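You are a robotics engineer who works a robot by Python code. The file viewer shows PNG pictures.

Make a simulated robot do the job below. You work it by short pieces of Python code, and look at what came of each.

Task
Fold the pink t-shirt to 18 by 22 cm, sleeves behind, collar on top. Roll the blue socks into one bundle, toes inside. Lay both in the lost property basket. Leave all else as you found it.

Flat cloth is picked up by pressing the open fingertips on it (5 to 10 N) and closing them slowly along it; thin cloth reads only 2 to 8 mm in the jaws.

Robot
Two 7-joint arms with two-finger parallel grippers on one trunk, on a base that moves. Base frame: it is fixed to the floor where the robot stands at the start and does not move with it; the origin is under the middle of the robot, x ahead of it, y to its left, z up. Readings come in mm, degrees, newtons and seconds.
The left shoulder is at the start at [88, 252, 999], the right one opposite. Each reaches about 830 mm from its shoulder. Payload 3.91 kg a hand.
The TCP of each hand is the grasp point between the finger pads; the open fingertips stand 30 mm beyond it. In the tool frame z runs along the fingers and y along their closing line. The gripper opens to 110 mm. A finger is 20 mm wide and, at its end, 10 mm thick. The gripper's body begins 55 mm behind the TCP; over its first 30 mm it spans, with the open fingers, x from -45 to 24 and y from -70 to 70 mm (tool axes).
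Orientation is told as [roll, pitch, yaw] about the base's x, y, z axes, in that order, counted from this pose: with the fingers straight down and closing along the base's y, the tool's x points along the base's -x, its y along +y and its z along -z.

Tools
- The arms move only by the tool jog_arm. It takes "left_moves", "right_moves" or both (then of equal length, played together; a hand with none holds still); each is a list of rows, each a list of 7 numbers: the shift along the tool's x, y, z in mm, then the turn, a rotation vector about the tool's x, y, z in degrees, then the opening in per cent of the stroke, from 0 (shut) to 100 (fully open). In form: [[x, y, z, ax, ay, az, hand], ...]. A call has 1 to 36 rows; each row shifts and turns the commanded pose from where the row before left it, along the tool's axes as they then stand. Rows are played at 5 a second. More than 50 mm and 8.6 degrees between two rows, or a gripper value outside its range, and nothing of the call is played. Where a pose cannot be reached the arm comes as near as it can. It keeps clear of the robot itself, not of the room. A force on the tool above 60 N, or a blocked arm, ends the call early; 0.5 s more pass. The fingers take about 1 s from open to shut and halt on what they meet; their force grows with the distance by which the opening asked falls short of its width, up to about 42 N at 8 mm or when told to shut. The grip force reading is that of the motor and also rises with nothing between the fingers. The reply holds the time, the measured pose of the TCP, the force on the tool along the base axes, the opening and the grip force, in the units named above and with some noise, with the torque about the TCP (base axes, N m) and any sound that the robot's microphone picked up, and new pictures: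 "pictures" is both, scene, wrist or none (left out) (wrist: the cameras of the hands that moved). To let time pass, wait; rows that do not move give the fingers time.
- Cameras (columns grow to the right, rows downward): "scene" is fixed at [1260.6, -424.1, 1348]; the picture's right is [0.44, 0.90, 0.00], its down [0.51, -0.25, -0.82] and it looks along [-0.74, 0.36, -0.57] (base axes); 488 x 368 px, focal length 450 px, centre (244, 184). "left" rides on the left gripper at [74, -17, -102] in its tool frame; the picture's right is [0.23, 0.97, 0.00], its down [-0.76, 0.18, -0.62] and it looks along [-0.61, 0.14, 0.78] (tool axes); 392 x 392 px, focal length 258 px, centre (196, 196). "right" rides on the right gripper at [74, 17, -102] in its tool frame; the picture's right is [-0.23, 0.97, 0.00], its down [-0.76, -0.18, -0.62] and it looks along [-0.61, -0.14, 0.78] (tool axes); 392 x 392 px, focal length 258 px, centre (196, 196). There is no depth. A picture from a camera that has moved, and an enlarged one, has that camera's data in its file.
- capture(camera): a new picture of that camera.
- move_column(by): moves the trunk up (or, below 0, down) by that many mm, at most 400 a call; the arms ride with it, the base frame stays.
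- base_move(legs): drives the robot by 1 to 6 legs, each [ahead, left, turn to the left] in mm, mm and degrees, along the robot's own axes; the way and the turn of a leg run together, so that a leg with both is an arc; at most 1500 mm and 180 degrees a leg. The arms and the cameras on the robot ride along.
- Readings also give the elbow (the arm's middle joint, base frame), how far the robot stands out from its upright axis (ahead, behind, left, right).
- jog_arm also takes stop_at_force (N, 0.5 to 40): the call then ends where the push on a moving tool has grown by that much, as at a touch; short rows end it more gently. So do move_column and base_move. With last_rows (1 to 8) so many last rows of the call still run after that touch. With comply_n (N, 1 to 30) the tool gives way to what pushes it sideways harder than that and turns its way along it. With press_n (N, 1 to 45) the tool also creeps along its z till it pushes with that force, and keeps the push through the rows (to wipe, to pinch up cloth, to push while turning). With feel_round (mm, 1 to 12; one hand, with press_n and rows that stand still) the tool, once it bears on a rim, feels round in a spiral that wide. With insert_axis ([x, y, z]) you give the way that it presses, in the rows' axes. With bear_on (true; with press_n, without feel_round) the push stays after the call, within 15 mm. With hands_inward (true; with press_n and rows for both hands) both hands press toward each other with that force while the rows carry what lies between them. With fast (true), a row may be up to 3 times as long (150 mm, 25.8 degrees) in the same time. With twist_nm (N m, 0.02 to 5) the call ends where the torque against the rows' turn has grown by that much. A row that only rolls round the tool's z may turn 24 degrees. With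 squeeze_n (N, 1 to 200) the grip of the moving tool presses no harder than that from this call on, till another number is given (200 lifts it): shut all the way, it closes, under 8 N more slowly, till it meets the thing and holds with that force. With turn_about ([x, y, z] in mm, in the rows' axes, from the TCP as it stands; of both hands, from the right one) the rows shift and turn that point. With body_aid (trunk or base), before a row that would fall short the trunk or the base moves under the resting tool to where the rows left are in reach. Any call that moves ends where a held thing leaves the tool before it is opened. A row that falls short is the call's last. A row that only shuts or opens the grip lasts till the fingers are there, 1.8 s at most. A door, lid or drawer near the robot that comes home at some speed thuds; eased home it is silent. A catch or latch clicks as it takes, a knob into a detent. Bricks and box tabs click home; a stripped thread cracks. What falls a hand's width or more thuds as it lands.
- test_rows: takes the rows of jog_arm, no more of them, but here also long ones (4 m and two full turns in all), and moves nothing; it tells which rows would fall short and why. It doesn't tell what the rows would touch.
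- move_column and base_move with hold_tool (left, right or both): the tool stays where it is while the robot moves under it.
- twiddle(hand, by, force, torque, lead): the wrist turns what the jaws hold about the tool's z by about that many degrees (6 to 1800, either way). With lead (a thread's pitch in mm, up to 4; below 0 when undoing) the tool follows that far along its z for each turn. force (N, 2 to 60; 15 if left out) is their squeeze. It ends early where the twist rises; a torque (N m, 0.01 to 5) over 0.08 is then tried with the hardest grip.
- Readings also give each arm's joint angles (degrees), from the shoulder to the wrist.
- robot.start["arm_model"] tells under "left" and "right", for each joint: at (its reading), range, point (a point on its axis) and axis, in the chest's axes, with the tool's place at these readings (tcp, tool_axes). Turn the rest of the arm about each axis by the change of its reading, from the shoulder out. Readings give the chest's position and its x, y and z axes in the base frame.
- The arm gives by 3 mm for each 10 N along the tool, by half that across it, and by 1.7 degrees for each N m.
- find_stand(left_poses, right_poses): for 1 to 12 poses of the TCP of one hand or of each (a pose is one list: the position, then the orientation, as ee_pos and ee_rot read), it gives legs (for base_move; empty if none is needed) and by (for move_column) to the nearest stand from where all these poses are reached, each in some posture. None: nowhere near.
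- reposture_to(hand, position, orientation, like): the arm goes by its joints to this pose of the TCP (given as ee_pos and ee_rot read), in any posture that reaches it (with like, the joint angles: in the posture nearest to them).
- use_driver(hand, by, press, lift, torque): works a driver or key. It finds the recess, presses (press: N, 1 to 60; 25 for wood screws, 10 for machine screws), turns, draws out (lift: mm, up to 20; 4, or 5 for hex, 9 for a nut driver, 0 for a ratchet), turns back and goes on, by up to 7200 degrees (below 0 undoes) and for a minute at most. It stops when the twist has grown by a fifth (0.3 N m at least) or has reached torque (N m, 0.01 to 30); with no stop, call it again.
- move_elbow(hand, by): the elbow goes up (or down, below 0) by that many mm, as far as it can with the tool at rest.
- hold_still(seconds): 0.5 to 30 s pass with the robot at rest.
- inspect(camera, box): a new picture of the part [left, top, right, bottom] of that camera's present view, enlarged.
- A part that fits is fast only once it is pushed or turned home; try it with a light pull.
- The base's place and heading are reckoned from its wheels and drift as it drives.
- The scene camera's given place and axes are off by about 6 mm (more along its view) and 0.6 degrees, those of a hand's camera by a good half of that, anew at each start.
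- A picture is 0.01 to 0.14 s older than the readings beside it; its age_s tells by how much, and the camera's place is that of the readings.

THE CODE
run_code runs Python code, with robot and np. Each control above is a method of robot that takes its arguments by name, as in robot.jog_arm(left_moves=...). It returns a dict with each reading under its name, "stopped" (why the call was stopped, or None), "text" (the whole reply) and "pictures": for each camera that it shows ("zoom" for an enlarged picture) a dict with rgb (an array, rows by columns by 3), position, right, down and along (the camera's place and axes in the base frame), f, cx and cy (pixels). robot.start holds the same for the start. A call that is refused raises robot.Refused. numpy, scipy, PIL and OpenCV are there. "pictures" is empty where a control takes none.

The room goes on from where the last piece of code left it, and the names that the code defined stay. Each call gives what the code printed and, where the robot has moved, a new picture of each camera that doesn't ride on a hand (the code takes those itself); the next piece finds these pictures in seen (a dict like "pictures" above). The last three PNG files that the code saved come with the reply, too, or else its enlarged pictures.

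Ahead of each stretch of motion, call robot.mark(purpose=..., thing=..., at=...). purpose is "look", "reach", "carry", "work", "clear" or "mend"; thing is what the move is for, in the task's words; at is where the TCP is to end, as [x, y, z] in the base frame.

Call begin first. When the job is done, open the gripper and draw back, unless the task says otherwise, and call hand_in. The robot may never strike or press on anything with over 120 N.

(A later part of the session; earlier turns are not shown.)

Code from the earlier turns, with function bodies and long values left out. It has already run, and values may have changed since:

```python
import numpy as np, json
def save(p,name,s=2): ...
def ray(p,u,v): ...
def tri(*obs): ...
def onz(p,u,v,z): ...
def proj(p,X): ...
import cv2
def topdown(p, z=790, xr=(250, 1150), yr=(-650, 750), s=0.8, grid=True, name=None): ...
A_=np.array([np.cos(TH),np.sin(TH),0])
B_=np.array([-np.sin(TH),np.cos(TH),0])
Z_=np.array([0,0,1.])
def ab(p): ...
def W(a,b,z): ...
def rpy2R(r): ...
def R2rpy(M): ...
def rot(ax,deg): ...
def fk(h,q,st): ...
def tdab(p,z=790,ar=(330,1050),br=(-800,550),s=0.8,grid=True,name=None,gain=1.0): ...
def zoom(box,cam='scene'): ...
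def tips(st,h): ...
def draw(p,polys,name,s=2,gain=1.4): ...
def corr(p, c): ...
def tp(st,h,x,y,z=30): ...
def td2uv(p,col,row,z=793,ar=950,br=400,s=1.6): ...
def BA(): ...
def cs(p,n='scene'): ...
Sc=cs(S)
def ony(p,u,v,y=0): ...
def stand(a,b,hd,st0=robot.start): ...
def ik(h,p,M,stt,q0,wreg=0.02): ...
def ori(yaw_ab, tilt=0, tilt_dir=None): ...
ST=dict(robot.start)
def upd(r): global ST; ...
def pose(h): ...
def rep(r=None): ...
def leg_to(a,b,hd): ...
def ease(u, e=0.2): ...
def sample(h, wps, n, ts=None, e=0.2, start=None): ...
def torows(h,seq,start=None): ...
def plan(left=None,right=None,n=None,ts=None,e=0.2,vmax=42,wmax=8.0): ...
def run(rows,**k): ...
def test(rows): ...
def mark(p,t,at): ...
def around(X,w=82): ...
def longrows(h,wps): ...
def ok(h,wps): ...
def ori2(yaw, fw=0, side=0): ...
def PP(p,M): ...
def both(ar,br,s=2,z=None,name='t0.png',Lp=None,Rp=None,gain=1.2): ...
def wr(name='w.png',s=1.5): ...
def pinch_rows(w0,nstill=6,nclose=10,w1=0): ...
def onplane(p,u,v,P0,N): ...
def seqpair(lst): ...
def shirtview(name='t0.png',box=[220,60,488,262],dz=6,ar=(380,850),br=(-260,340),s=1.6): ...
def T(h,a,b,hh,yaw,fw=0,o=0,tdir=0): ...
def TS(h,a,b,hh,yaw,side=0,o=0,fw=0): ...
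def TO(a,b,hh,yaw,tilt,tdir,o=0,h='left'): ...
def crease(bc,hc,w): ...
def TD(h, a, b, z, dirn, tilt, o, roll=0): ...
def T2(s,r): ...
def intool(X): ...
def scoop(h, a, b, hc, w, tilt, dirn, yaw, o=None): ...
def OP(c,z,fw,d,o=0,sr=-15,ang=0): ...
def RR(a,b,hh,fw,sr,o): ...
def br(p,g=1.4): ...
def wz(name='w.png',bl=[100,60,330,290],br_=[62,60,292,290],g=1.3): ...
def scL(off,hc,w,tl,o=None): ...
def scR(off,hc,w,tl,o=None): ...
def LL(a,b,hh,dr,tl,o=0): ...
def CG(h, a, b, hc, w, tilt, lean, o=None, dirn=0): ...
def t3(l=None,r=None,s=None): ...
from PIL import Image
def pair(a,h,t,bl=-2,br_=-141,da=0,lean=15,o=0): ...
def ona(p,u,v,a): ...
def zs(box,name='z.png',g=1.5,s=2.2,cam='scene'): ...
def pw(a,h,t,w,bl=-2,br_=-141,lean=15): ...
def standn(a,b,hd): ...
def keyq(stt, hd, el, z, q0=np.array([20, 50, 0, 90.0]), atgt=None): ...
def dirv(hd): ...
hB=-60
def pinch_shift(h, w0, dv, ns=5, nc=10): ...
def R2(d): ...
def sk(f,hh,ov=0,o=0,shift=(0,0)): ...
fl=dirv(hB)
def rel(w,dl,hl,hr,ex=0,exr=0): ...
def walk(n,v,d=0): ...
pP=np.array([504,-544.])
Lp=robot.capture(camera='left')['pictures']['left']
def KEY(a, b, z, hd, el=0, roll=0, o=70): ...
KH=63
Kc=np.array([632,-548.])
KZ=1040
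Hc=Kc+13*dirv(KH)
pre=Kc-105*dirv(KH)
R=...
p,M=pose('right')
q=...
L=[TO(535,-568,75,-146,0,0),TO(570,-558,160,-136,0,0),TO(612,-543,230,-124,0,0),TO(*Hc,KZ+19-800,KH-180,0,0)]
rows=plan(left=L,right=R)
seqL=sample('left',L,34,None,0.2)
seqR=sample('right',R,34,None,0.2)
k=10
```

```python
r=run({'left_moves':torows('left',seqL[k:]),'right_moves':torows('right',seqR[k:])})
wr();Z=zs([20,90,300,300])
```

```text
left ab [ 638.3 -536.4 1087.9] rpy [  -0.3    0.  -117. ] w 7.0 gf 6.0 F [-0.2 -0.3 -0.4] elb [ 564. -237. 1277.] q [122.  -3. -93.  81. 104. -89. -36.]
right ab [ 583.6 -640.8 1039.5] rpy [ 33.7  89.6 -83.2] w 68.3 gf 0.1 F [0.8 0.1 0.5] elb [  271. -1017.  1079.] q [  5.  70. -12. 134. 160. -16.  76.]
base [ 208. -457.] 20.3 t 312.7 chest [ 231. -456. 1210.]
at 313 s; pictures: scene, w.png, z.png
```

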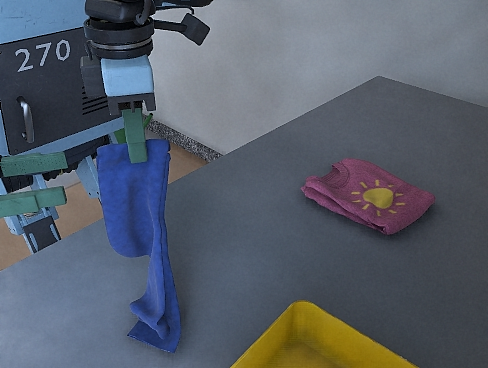

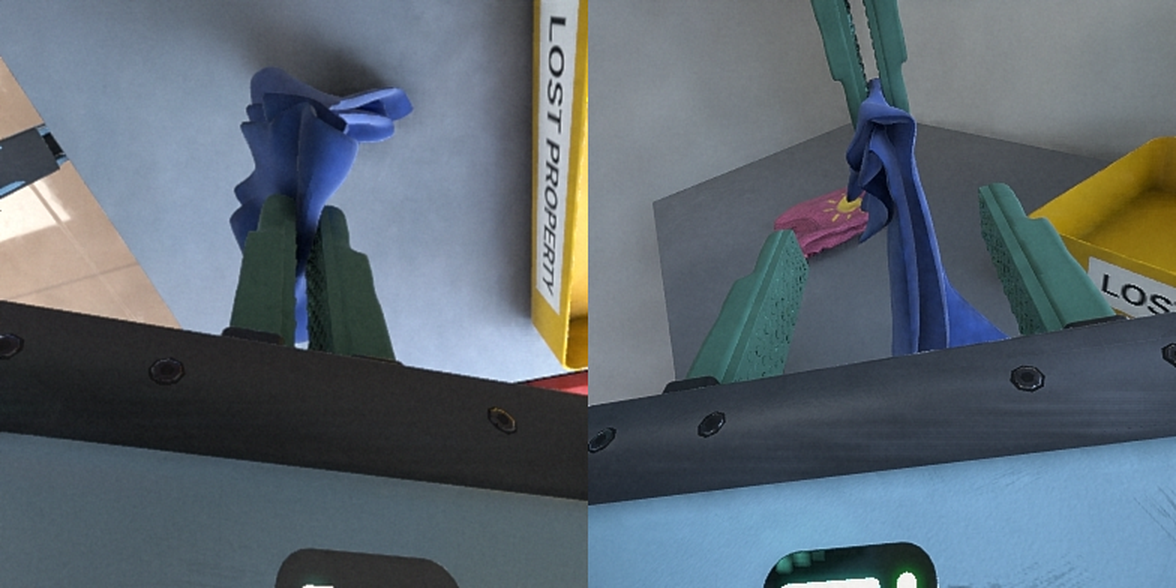

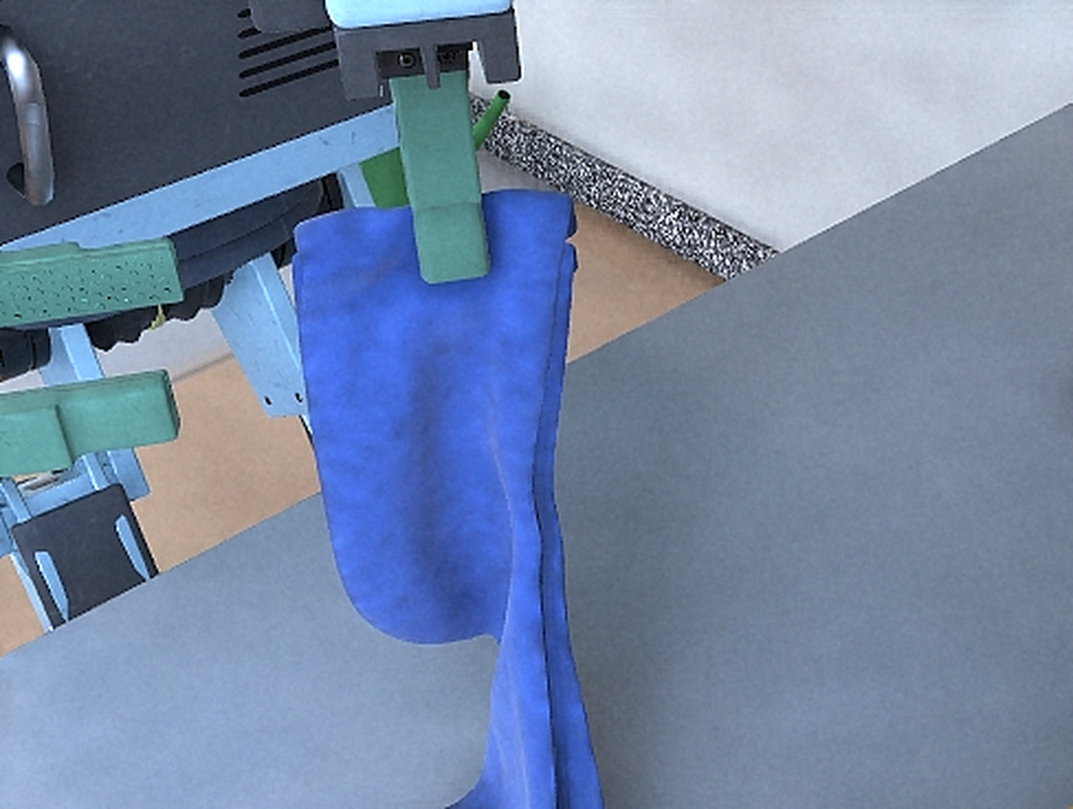

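```python
Z=zs([0,120,320,368],'z.png',1.5,2.4)
Rz=zs([120,30,300,240],'r.png',1.4,2.2,'right');Lz=zs([130,20,310,200],'l.png',1.3,2.2,'left')
Zc=cs(Z);kk=1/2.4
N=dirv(KH-90);N3=N[0]*A_+N[1]*B_;D3=dirv(KH)[0]*A_+dirv(KH)[1]*B_
P0=W(*Hc,KZ)
def inpl(p,u,v,off=0):
    X=onplane(p,u,v,P0+off*N3,N3);return np.round([(X-P0)@D3,X[2]-KZ],1)
Zo=cs(zoom([20,90,300,300]))
for nm,(u,v),o in [('ridge outer',(297,225),8),('ridge inner',(572,200),8),('outer@key',(305,335),8),('inner@key',(565,310),8),('tip',(455,280),13),('heel',(420,642),15),('key far tip',(178,405),40),('key near tip',(178,270),-35)]:
    print(nm,inpl(Zo,u/2.2,v/2.2,o))
```

```text
ridge outer [-52.5  36.1]
ridge inner [31.3 32.3]
outer@key [-56.5  -3.4]
inner@key [25.7 -8.3]
tip [-8.4 12. ]
heel [ -37.9 -134.7]
key far tip [-93.8  -1.3]
key near tip [-94.4   1.8]
at 313 s; pictures: z.png, r.png, l.png
```

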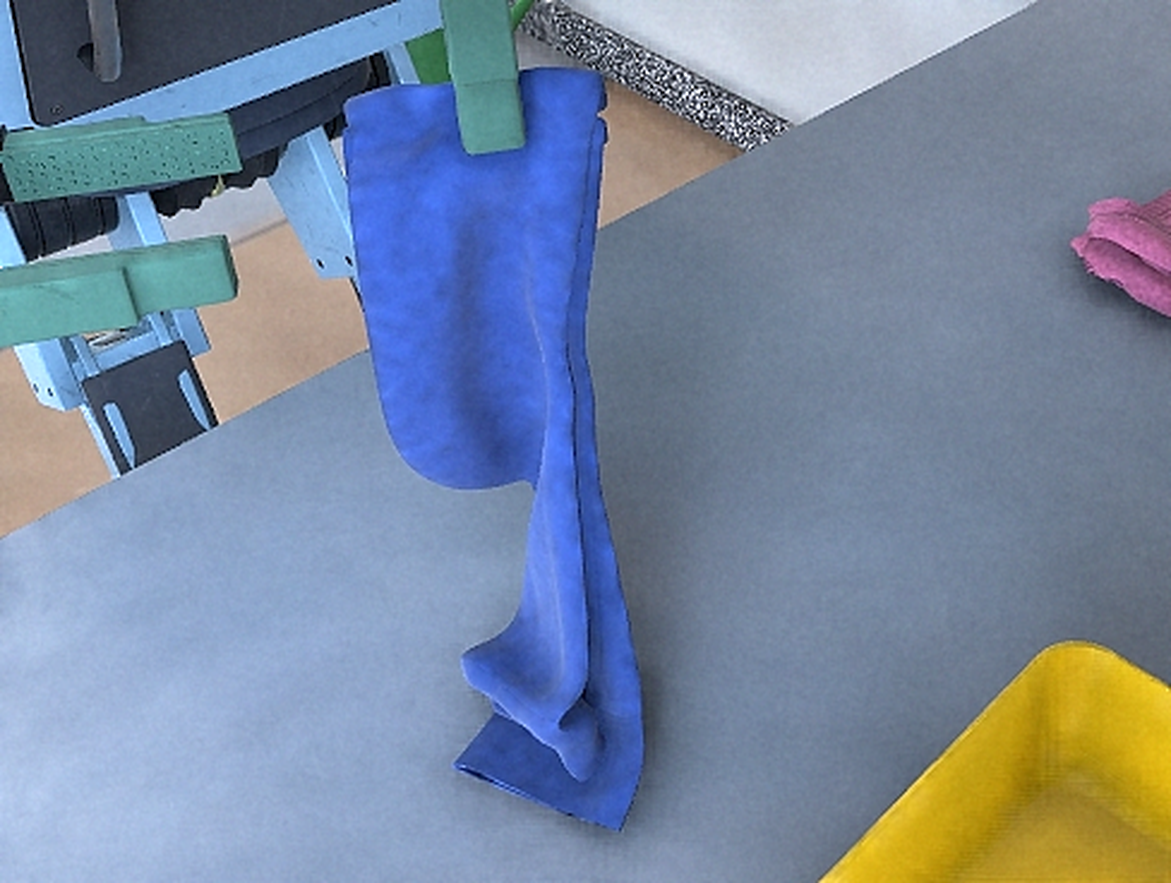

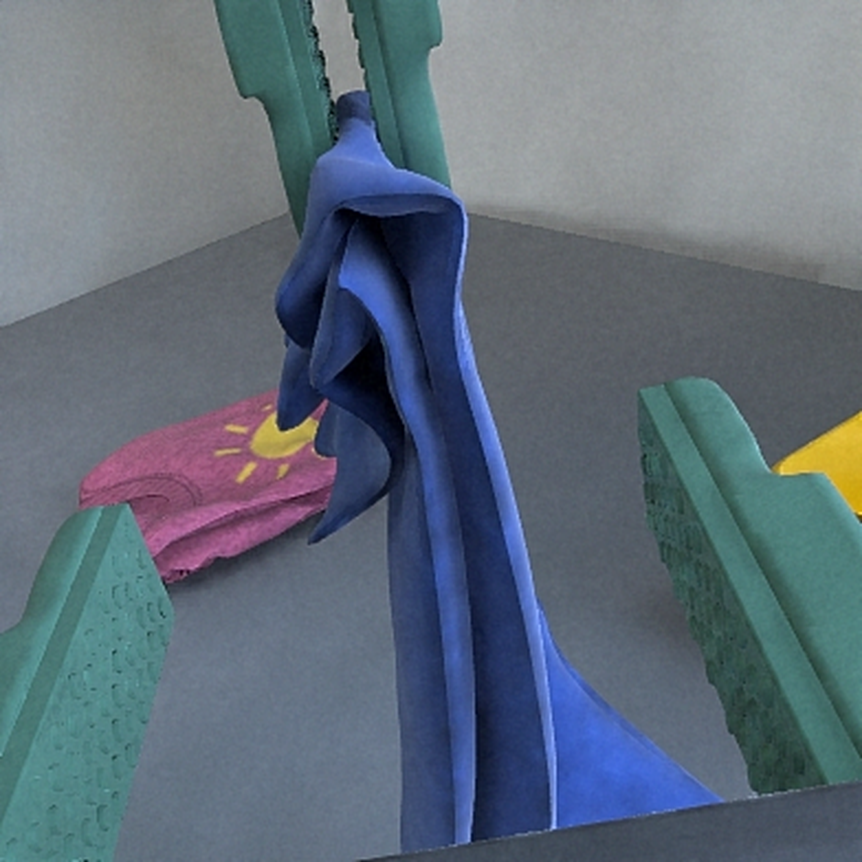

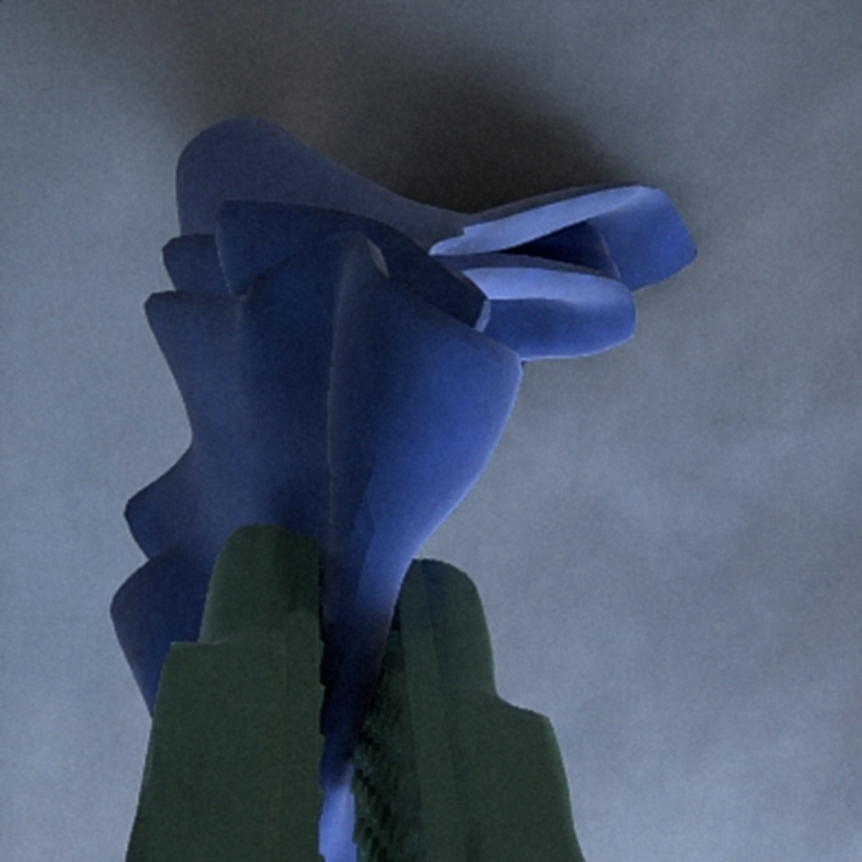

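```python
R=[KEY(*Kc,KZ-2,KH,0,0,62)]
rows=plan(right=R,n=6)
t=test(rows)
if 'every row' in t['text']:
    mark('reach','blue socks',R[-1][0])
    r=run(rows)
    Z=zs([40,110,240,260],'z.png',1.5,2.0);Rz=zs([100,100,300,300],'r.png',1.4,2.0,'right')
```

```text
every row is in reach
left ab [ 638.2 -536.5 1087.9] rpy [  -0.3    0.  -117.1] w 7.0 gf 5.9 F [-0.2 -0.3 -0.5] elb [ 564. -238. 1278.] q [122.  -3. -93.  81. 104. -89. -36.]
right ab [ 632.  -548.1 1038.6] rpy [-95.3  89.9 147.6] w 62.2 gf 0.0 F [ 0.4 -0.   0.4] elb [ 383. -979. 1055.] q [ 51.  60. -58. 129. 143.   0.  95.]
base [ 208. -457.] 20.3 t 314.8 chest [ 231. -456. 1210.]
at 315 s; pictures: scene, z.png, r.png
```

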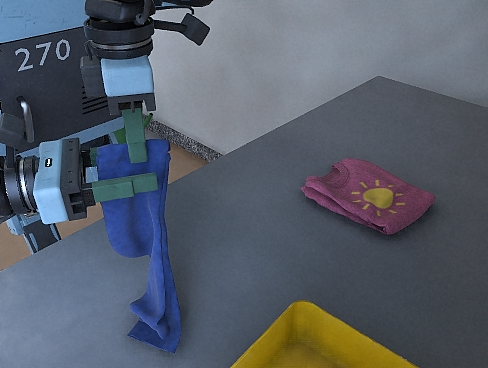

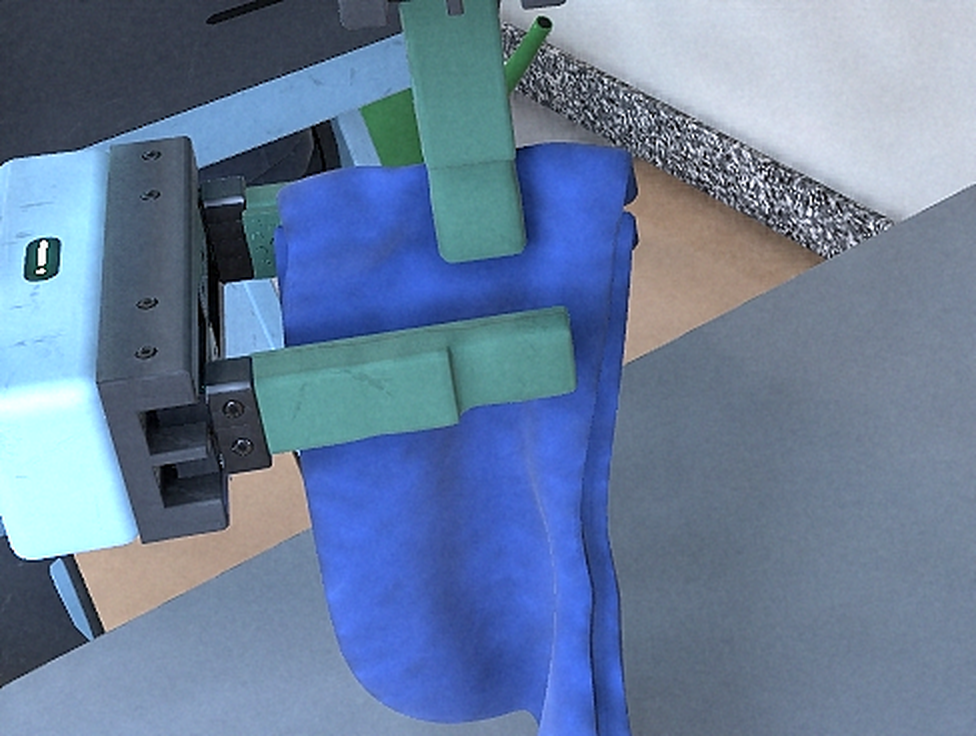

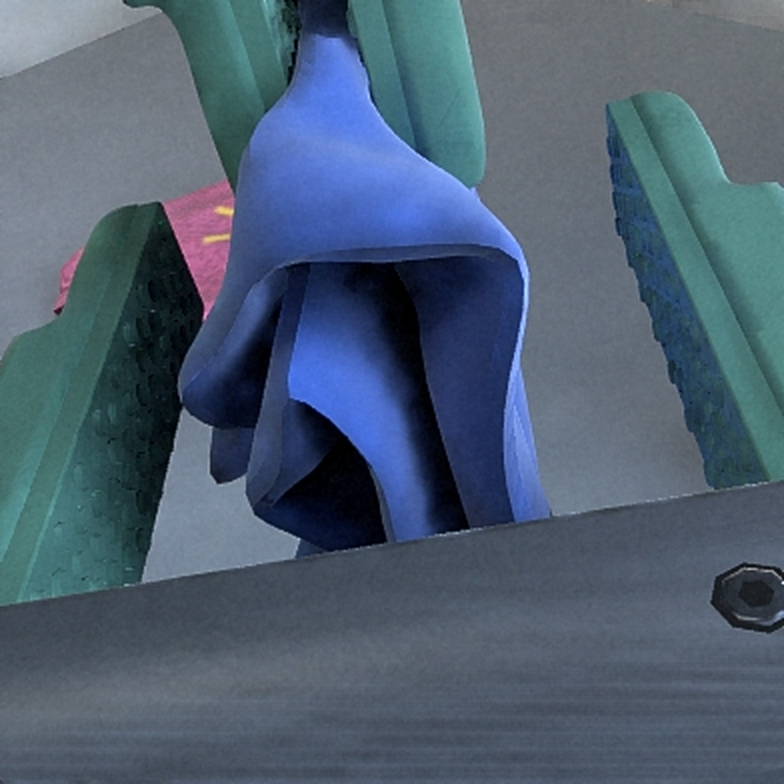

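```python
r=run({'right_moves':[[0,0,0,0,0,0,w/1.1] for w in (50,38,26,16,8,0,0)]})
Z=zs([40,110,240,260],'z.png',1.5,2.0);Lz=zs([120,40,320,240],'l.png',1.4,2.0,'left')
```

```text
left ab [ 638.2 -536.4 1088.1] rpy [  -0.3    0.  -117.1] w 7.0 gf 6.4 F [-0.  -0.4  0.1] elb [ 564. -238. 1278.] q [122.  -3. -93.  81. 104. -89. -36.]
right ab [ 632.1 -548.3 1038.4] rpy [-68.   89.9 174.9] w 8.7 gf 7.4 F [0.2 0.  0.4] elb [ 383. -979. 1055.] q [ 51.  60. -58. 129. 143.   0.  95.]
base [ 208. -457.] 20.3 t 331.5 chest [ 231. -456. 1210.]
at 332 s; pictures: scene, z.png, l.png
```

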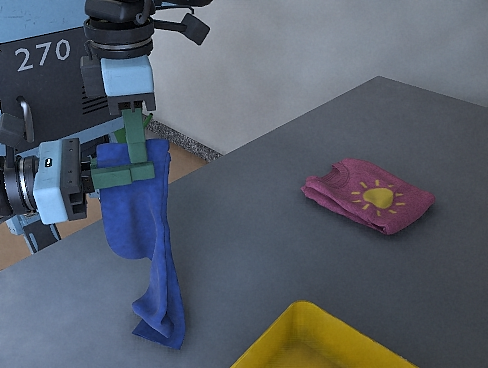

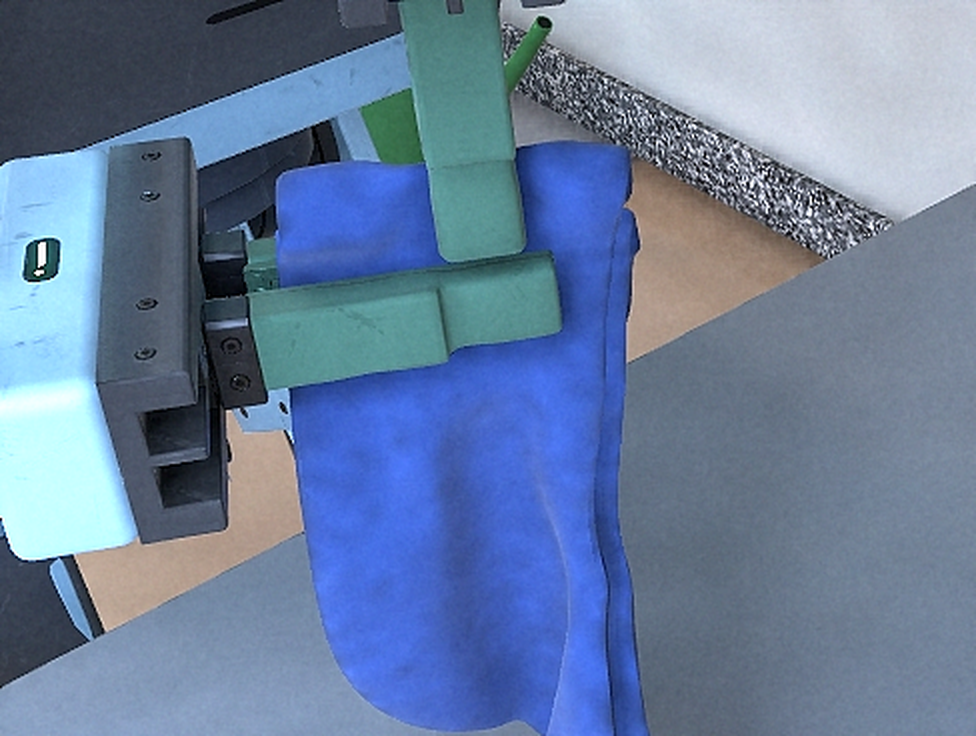

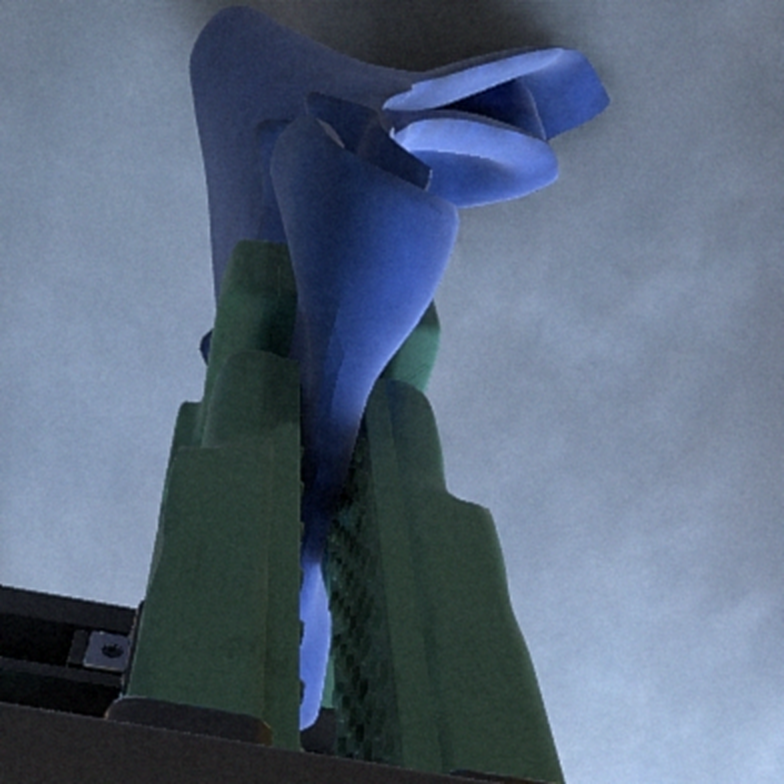

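```python
print(ST['right_joint angles'])
for hd,el,z,at in [(63,12,1060,635),(60,12,1060,635),(60,15,1070,635),(60,8,1060,635),(63,0,1050,635)]:
    x,e=keyq(ST,hd,el,z,atgt=at,q0=np.array([45,60,-55,125.]))
    p,M,pts=fk('right',np.r_[x,116,0,116],ST)
    print('  key',hd,el,z,'q',x.round(),'e',round(e,1),'tcp',ab(p).round(),'elb',ab(pts[3]).round(),'x',ab(M[:,0]).round(2),'px',proj(Sc,p).round())
wt=Hc+135*dirv(KH)
L=[TO(*Hc,KZ+20-800,KH-180,0,0,22),TO(*Hc,KZ+24-800,KH-180,0,0,40),TO(*(Hc+12*dirv(KH)),KZ+48-800,KH-180,0,0,55),TO(*(Hc+45*dirv(KH)),KZ+66-800,KH-180,0,0,70),TO(*(Hc+85*dirv(KH)),KZ+72-800,KH-180,0,0,80),TO(*(Hc+118*dirv(KH)),KZ+72-800,KH-180,0,0,86),TO(*wt,KZ+72-800,KH-180,0,0,90)]
L=[TO(*Hc,KZ+19-800,KH-180,0,0,14)]+L
rows={'left_moves':torows('left',L)}
t=test(rows)
if 'every row' in t['text']:
    mark('clear','blue socks',L[-1][0])
    r=run(rows)
    Z=zs([20,90,300,300],'z.png',1.5,2.0);Lz=zs([0,0,392,392],'l.png',1.3,2.0,'left')
```

```text
[51.0, 60.5, -57.6, 129.0, 142.6, 0.0, 94.9]
  key 63 12 1060 q [ 44.  43. -50. 125.] e 0.0 tcp [ 635. -485. 1060.] elb [ 393. -913.  977.] x [-0.02 -0.22  0.97] px [176. 136.]
  key 60 12 1060 q [ 38.  46. -45. 127.] e 0.0 tcp [ 635. -511. 1060.] elb [ 371. -925.  977.] x [-0.02 -0.23  0.97] px [159. 143.]
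  key 60 15 1070 q [ 38.  41. -44. 127.] e 0.0 tcp [ 635. -497. 1070.] elb [ 374. -907.  962.] x [-0.01 -0.29  0.96] px [168. 132.]
  key 60 8 1060 q [ 40.  53. -45. 129.] e 0.0 tcp [ 635. -539. 1060.] elb [ 367. -956. 1009.] x [-0.07 -0.12  0.99] px [140. 151.]
  key 63 0 1050 q [ 54.  62. -59. 130.] e 0.0 tcp [ 635. -552. 1050.] elb [ 386. -983. 1065.] x [-0.12  0.06  0.99] px [132. 161.]
every row is in reach
left ab [ 699.1 -416.  1142. ] rpy [-2.000e-01 -1.000e-01 -1.167e+02] w 90.3 gf 0.0 F [-0.1 -0.2 -0.3] elb [ 556. -145. 1294.] q [125.  13. -90.  82. 105. -96. -49.]
right ab [ 632.1 -548.5 1038.5] rpy [-71.7  89.9 171.2] w 8.7 gf 8.3 F [0.4 0.4 0.5] elb [ 383. -979. 1055.] q [ 51.  61. -58. 129. 143.   0.  95.]
base [ 208. -457.] 20.3 t 333.7 chest [ 231. -456. 1210.]
at 334 s; pictures: scene, z.png, l.png
```

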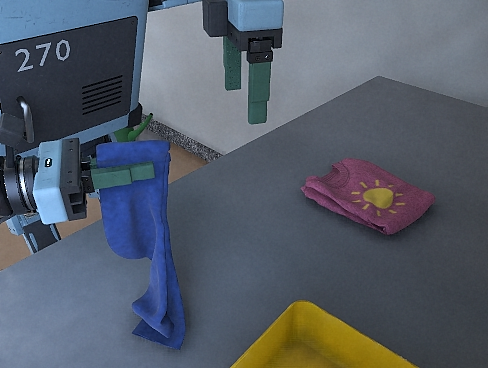

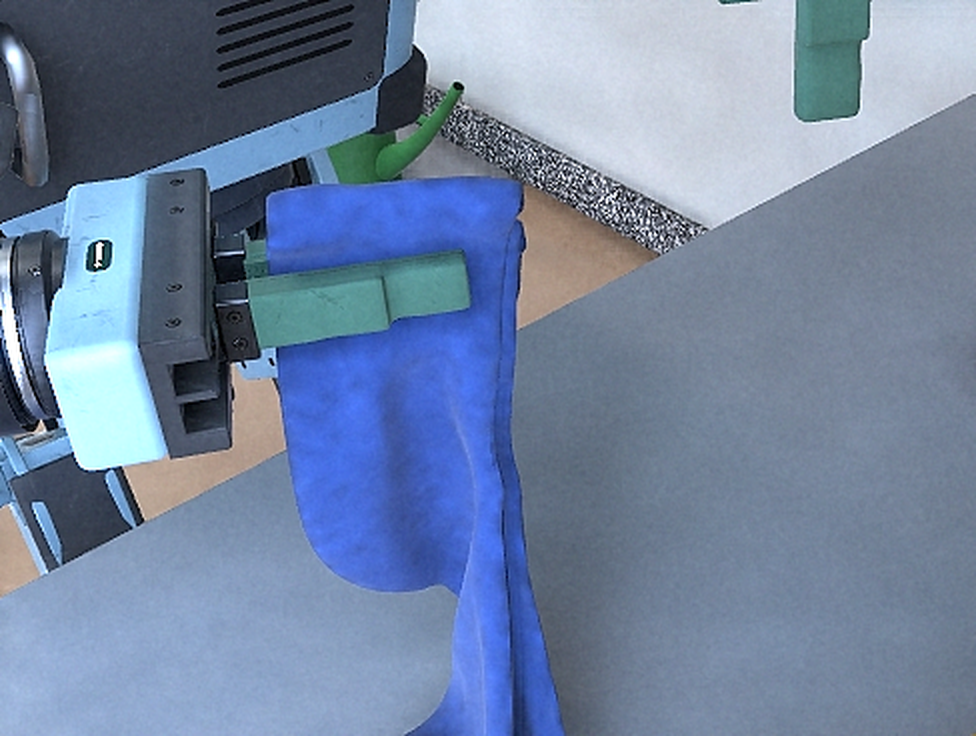

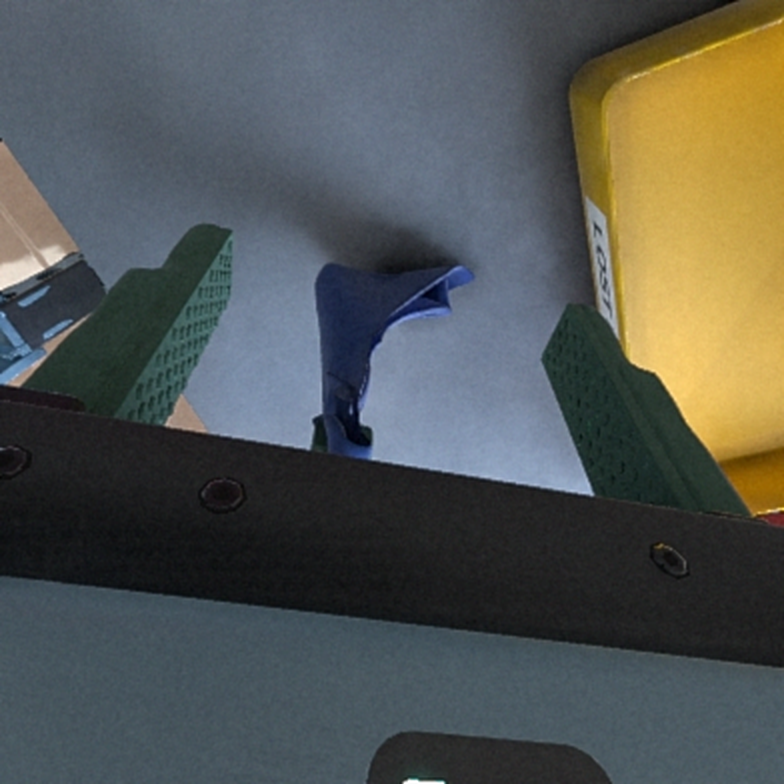

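```python
def spin(hd,el,z,at,q5,q7,q6=-3,go=True):
    x,e=keyq(ST,hd,el,z,atgt=at,q0=np.array(ST['right_joint angles'][:4]))
    q=np.r_[x,q5,q6,q7];p,M,pts=fk('right',q,ST)
    print('aim',q.round(1),'e',round(e,1),'tcp',ab(p).round(),'z',ab(M[:,2]).round(2),'x',ab(M[:,0]).round(2))
    if go:
        mark('work','blue socks',p)
        r=upd(robot.reposture_to(hand='right',position=[float(v) for v in p],orientation=[float(v) for v in R2rpy(M)],like=[float(v) for v in q]));rep(r)
        return r
r=spin(58,12,1070,635,70,30)
print(r['text'][:600])
Z=zs([20,70,300,280],'z.png',1.5,2.0);Lz=zs([70,70,300,300],'l.png',1.3,2.0,'left');Rz=zs([0,0,392,392],'r.png',1.4,2.0,'right')
```

```text
aim [ 35.2  49.1 -40.1 129.9  70.   -3.   30. ] e 0.0 tcp [ 633. -535. 1061.] z [0.51 0.85 0.16] x [-0.62  0.49 -0.62]
Traceback (most recent call last):
  File "code117", line 10, in <module>
    r=spin(58,12,1070,635,70,30)
  File "code117", line 8, in spin
    r=upd(robot.reposture_to(hand='right',position=[float(v) for v in p],orientation=[float(v) for v in R2rpy(M)],like=[float(v) for v in q]));rep(r)
          ~~~~~~~~~~~~~~~~~~^^^^^^^^^^^^^^^^^^^^^^^^^^^^^^^^^^^^^^^^^^^^^^^^^^^^^^^^^^^^^^^^^^^^^^^^^^^^^^^^^^^^^^^^^^^^^^^^^^^^^^^^^^^^^^^^^
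Refused: it found no way there; nothing moved
at 334 s; pictures: scene
```

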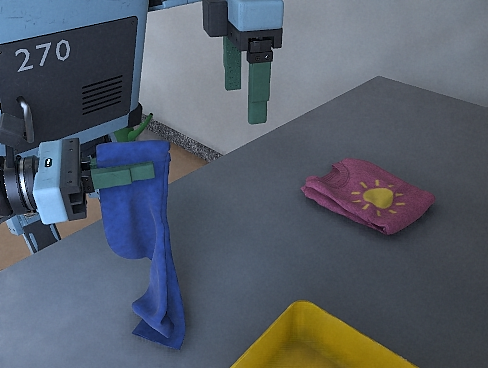

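```python
for tot in (240,360,480,552):
    n=int(np.ceil(tot/23))
    print(tot,n,end=' ');t=test({'right_moves':[[0,0,0,0,0,-tot/n,0]]*n})
```

```text
240 11 every row is in reach
360 16 every row is in reach
480 21 every row is in reach
552 24 every row is in reach
at 334 s; pictures: scene
```

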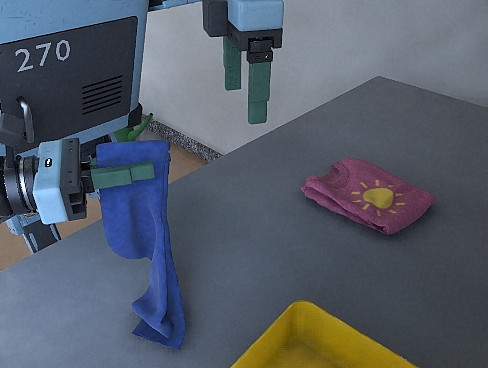

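```python
def spinrows(hd,el,z,at,dq,n=None):
    q0=np.array(ST['right_joint angles']);x,e=keyq(ST,hd,el,z,atgt=at,q0=q0[:4])
    q1=np.r_[x,q0[4]+dq/2,0,q0[6]+dq/2]
    p0,M0,_=fk('right',q0,ST)
    for m in ([n] if n else range(4,37)):
        seq=[]
        for i in range(1,m+1):
            s=i/m;u=s*s*(3-2*s)
            q=q0+(q1-q0)*np.array([u,u,u,u,s,u,s]);p,M,_=fk('right',q,ST);seq.append((p,M,0))
        rows=torows('right',seq,start=(p0,M0))
        if np.linalg.norm(np.array(rows)[:,3:6],axis=1).max()<8.5: break
    print('aim',q1.round(1),'e',round(e,1),ab(seq[-1][0]).round(),len(rows))
    return rows,seq[-1][0]
rows,pe=spinrows(58,12,1070,635,-140)
t=test({'right_moves':rows+[[0,0,0,0,0,-100,0]]*4})
if 'every row' in t['text']:
    mark('work','blue socks',pe)
    r=run({'right_moves':rows})
    Z=zs([20,70,300,280],'z.png',1.5,2.0);Lz=zs([70,70,300,300],'l.png',1.3,2.0,'left');Rz=zs([0,0,392,392],'r.png',1.4,2.0,'right')
```

```text
aim [ 35.2  49.1 -40.1 129.9  72.7   0.   25. ] e 0.0 [ 635. -538. 1070.] 17
every row is in reach
left ab [ 698.8 -416.  1142. ] rpy [  -0.2    0.  -116.7] w 90.3 gf 0.0 F [-0.4  0.1  0.3] elb [ 556. -145. 1293.] q [125.  13. -90.  82. 105. -96. -49.]
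right ab [ 634.5 -538.  1070.3] rpy [106.3 -39.9 -42.7] w 8.7 gf 7.9 F [0.  0.1 0.5] elb [ 357. -942.  986.] q [ 35.  49. -40. 130.  69.   1.  28.]
base [ 208. -457.] 20.3 t 337.4 chest [ 231. -456. 1209.]
at 339 s; pictures: scene, z.png, l.png, r.png
```

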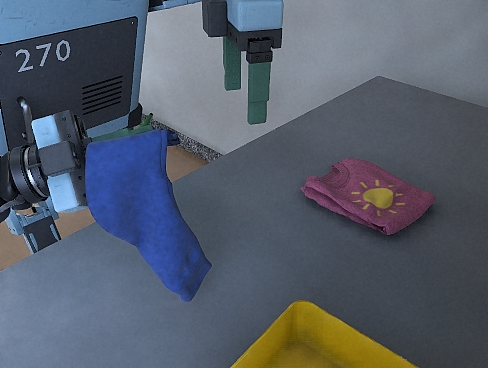

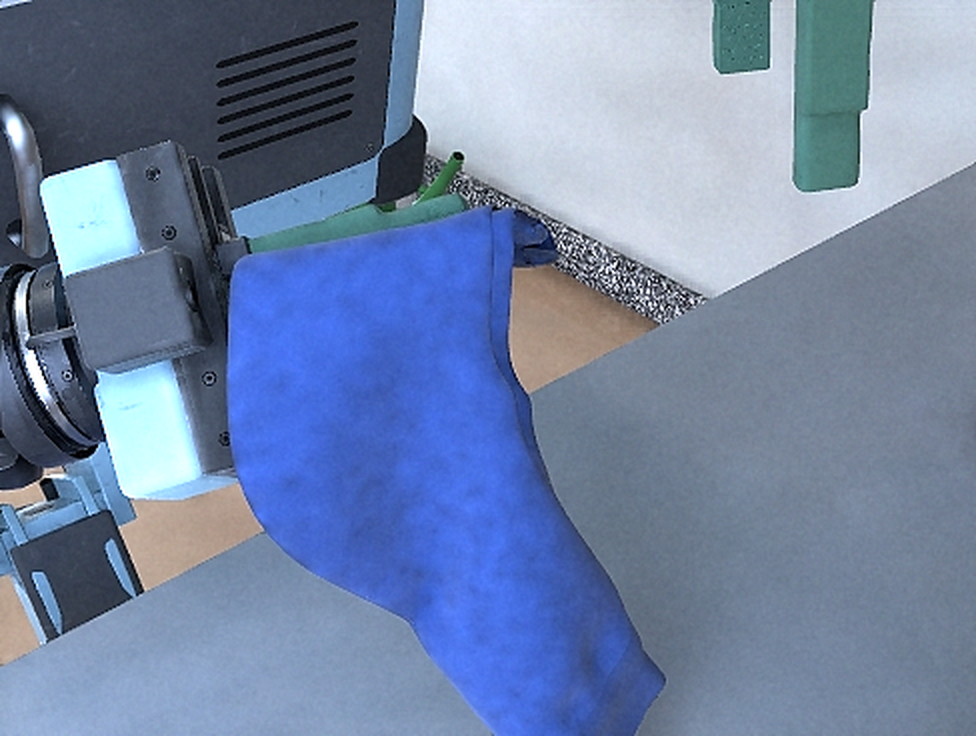

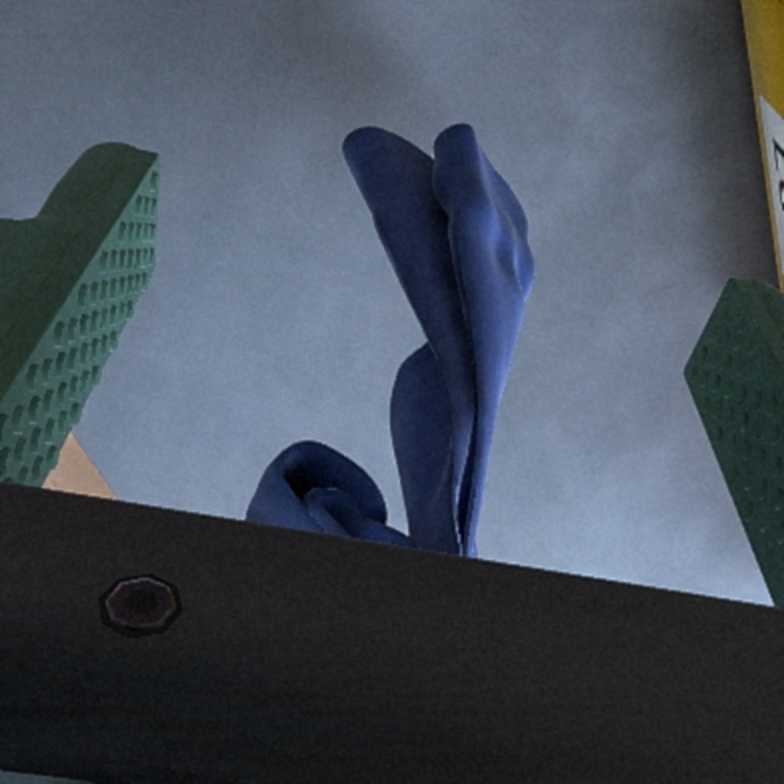

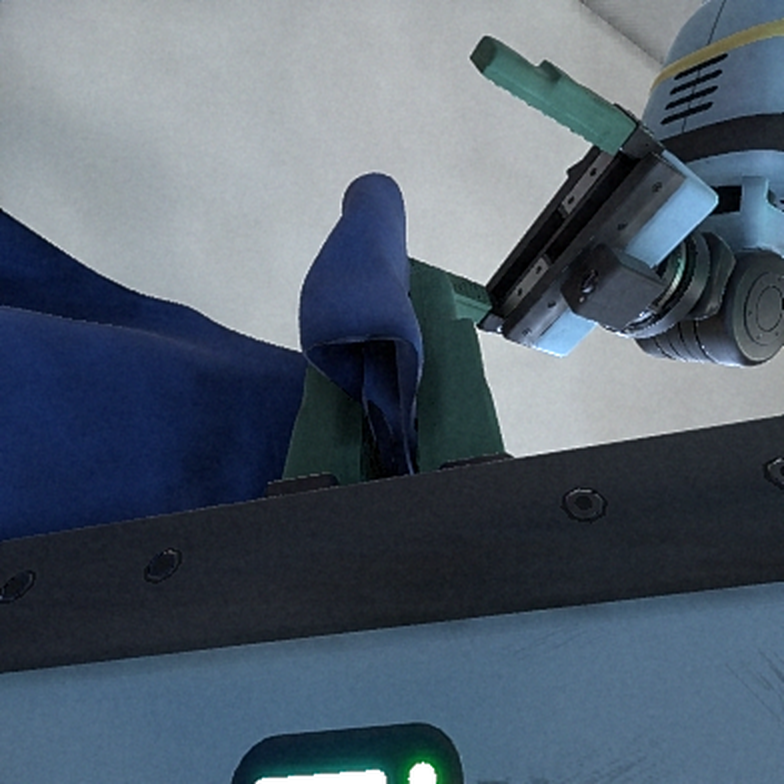

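```python
def keyview(name='k.png',off=18,s=2.6,box=[20,70,300,330]):
    # scene picture laid onto the upright plane beside the fingers; x along the fingers from their tips, y down from their axis
    p,M=pose('right');d=M[:,2];up=Z_-d*(Z_@d);up/=np.linalg.norm(up);nr=np.cross(d,up)
    Zc=cs(zoom(box));tip=p+30*d+off*nr-7*B_
    xs=np.arange(-120,130,1/s);ys=np.arange(70,-260,-1/s);X,Y=np.meshgrid(xs,ys)
    uv=proj(Zc,tip+X[...,None]*d+Y[...,None]*up).astype(np.float32)
    im=np.clip(cv2.remap(np.ascontiguousarray(Zc['rgb']),uv[...,0]-.5,uv[...,1]-.5,cv2.INTER_CUBIC)*1.5,0,255).astype(np.uint8)
    for x in range(-100,130,50): c=int((x+120)*s);cv2.line(im,(c,0),(c,im.shape[0]),(255,255,0) if x==0 else (200,200,200),1);cv2.putText(im,str(x),(c+2,12),0,0.45,(255,0,0),1)
    for y in range(-250,70,50): c=int((70-y)*s);cv2.line(im,(0,c),(im.shape[1],c),(255,255,0) if y==0 else (200,200,200),1);cv2.putText(im,str(y),(2,c-2),0,0.45,(255,0,0),1)
    if name: Image.fromarray(im).save(name)
    return im
k1=keyview(None)
rows={'right_moves':[[0,0,0,0,0,-a,0] for a in (6,11,14,14,14,14,14,14,12,7)]}
t=test({'right_moves':rows['right_moves']+[[0,0,0,0,0,-97,0]]*3})
if 'every row' in t['text']:
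    r=run(rows)
    k2=keyview(None);Image.fromarray(np.hstack([k1,k2])).save('k.png')
    Lz=zs([70,70,300,300],'l.png',1.3,2.0,'left');Rz=zs([0,0,392,392],'r.png',1.4,2.0,'right')
```

```text
every row is in reach
left ab [ 698.9 -416.1 1142. ] rpy [  -0.2    0.  -116.7] w 90.3 gf 0.0 F [-0.3 -0.1  0.1] elb [ 556. -145. 1293.] q [125.  13. -90.  82. 105. -96. -49.]
right ab [ 634.6 -538.1 1069.9] rpy [-103.1  -18.6  152.4] w 8.7 gf 8.1 F [0.6 0.2 0. ] elb [ 355. -942.  985.] q [ 35.  49. -40. 130.   8.   0. -30.]
base [ 208. -457.] 20.3 t 341.7 chest [ 231. -456. 1209.]
at 345 s; pictures: scene, k.png, l.png, r.png
```

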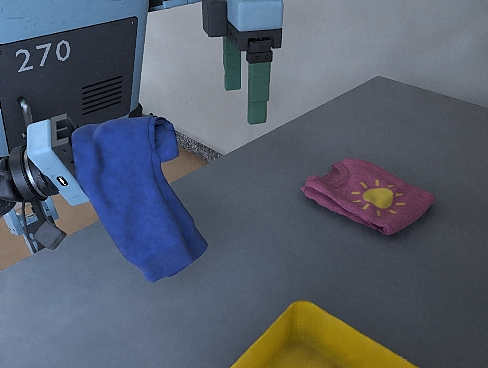

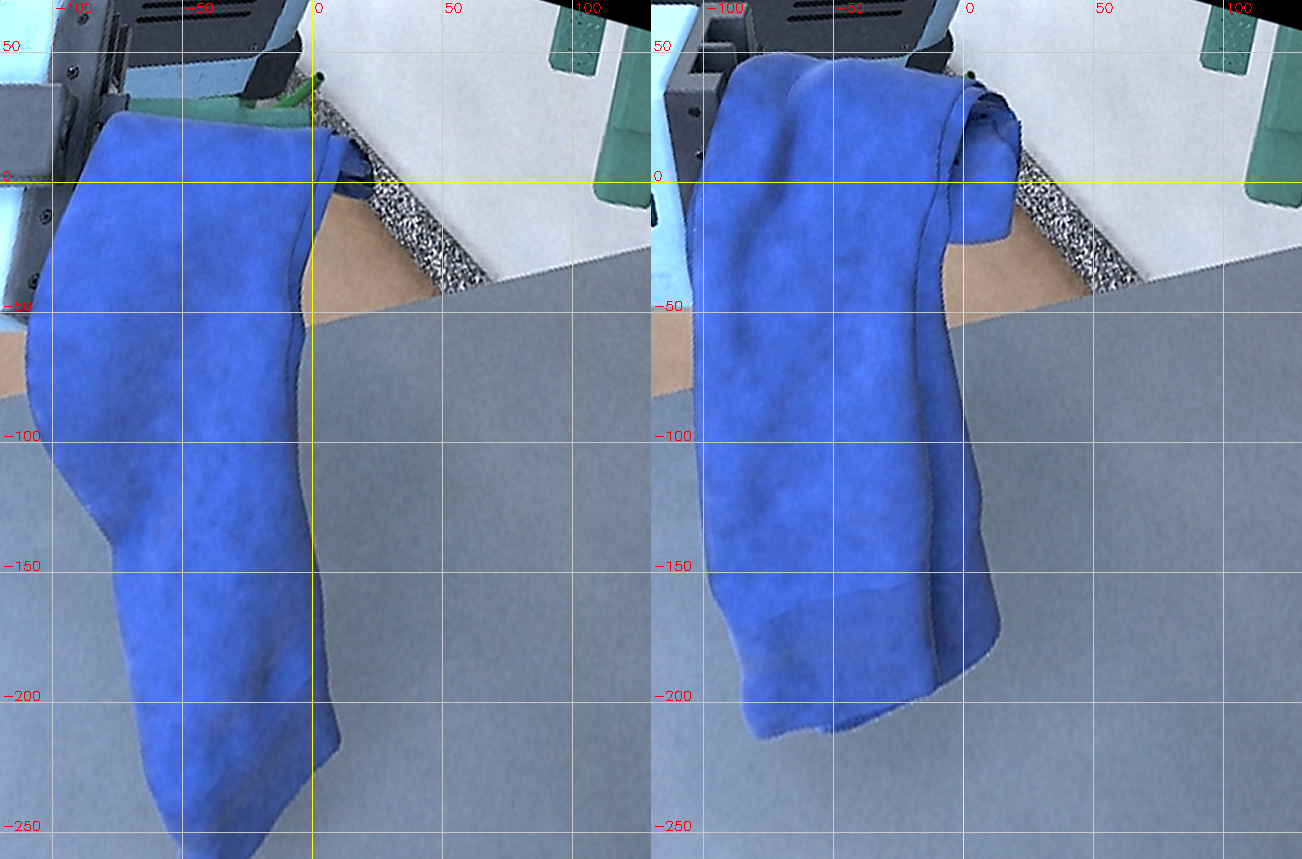

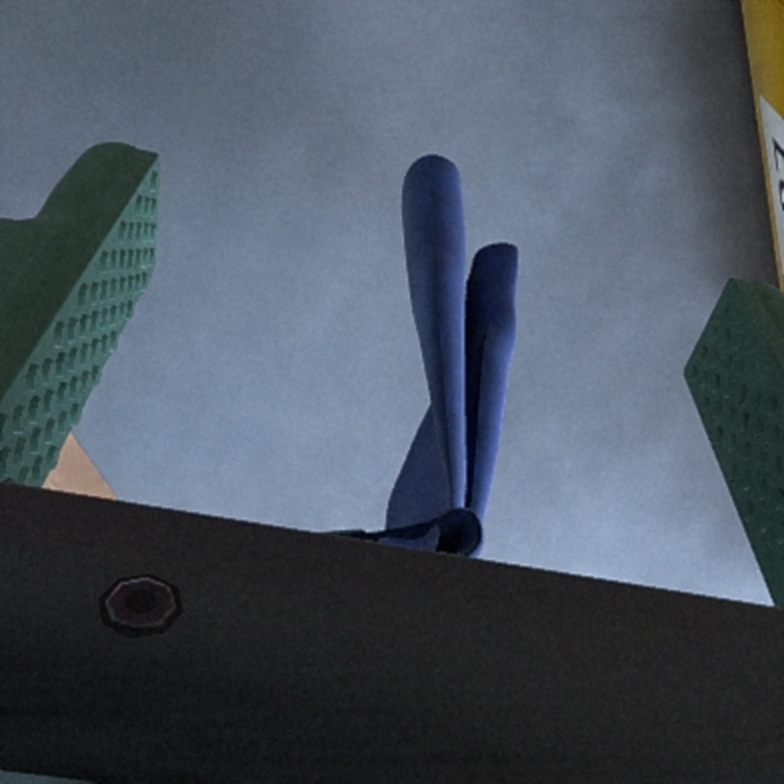

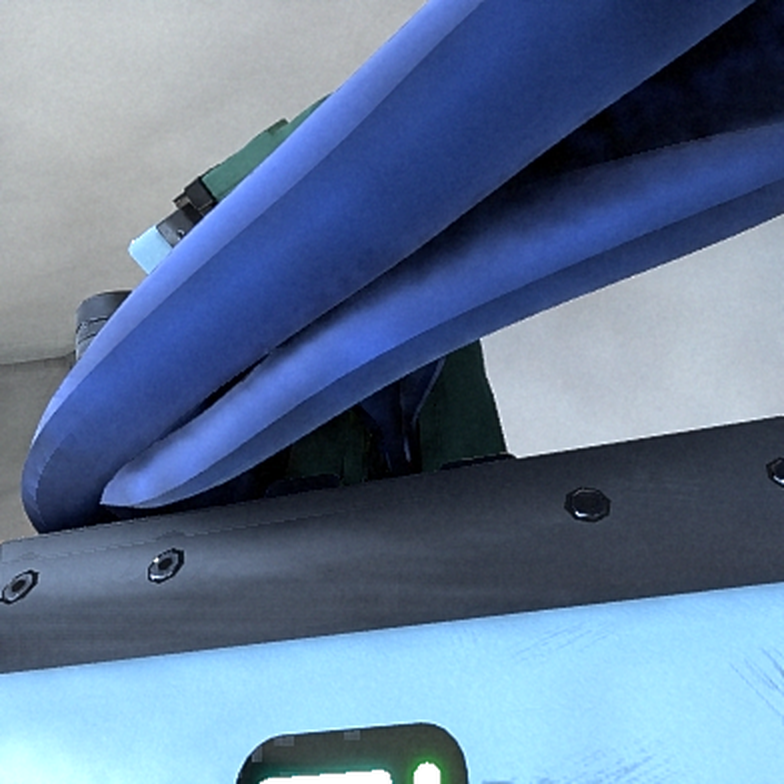

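```python
rows,pe=spinrows(62,-1,1050,635,-130)
t=test({'right_moves':rows+[[0,0,0,0,0,-85,0]]*2})
if 'every row' in t['text']:
    mark('work','blue socks',pe)
    r=run({'right_moves':rows})
    k3=keyview(None,off=28);Image.fromarray(np.hstack([k2,k3])).save('k.png')
    Lz=zs([70,70,300,300],'l.png',1.3,2.0,'left');Rz=zs([0,0,392,392],'r.png',1.4,2.0,'right')
```

```text
aim [ 53.2  64.3 -57.6 130.5 -57.    0.  -95.5] e 0.0 [ 635. -565. 1050.] 18
every row is in reach
left ab [ 698.8 -416.2 1142. ] rpy [  -0.2    0.  -116.7] w 90.3 gf 0.0 F [-0.3  0.1  0.3] elb [ 556. -145. 1293.] q [125.  13. -90.  82. 105. -96. -49.]
right ab [ 634.8 -564.6 1050.3] rpy [ 88.2  56.8 -29.5] w 8.7 gf 7.7 F [0.5 0.3 0. ] elb [ 379. -992. 1074.] q [ 54.  64. -58. 131. -59.  -0. -94.]
base [ 208. -457.] 20.3 t 353.2 chest [ 231. -456. 1209.]
at 356 s; pictures: scene, k.png, l.png, r.png
```

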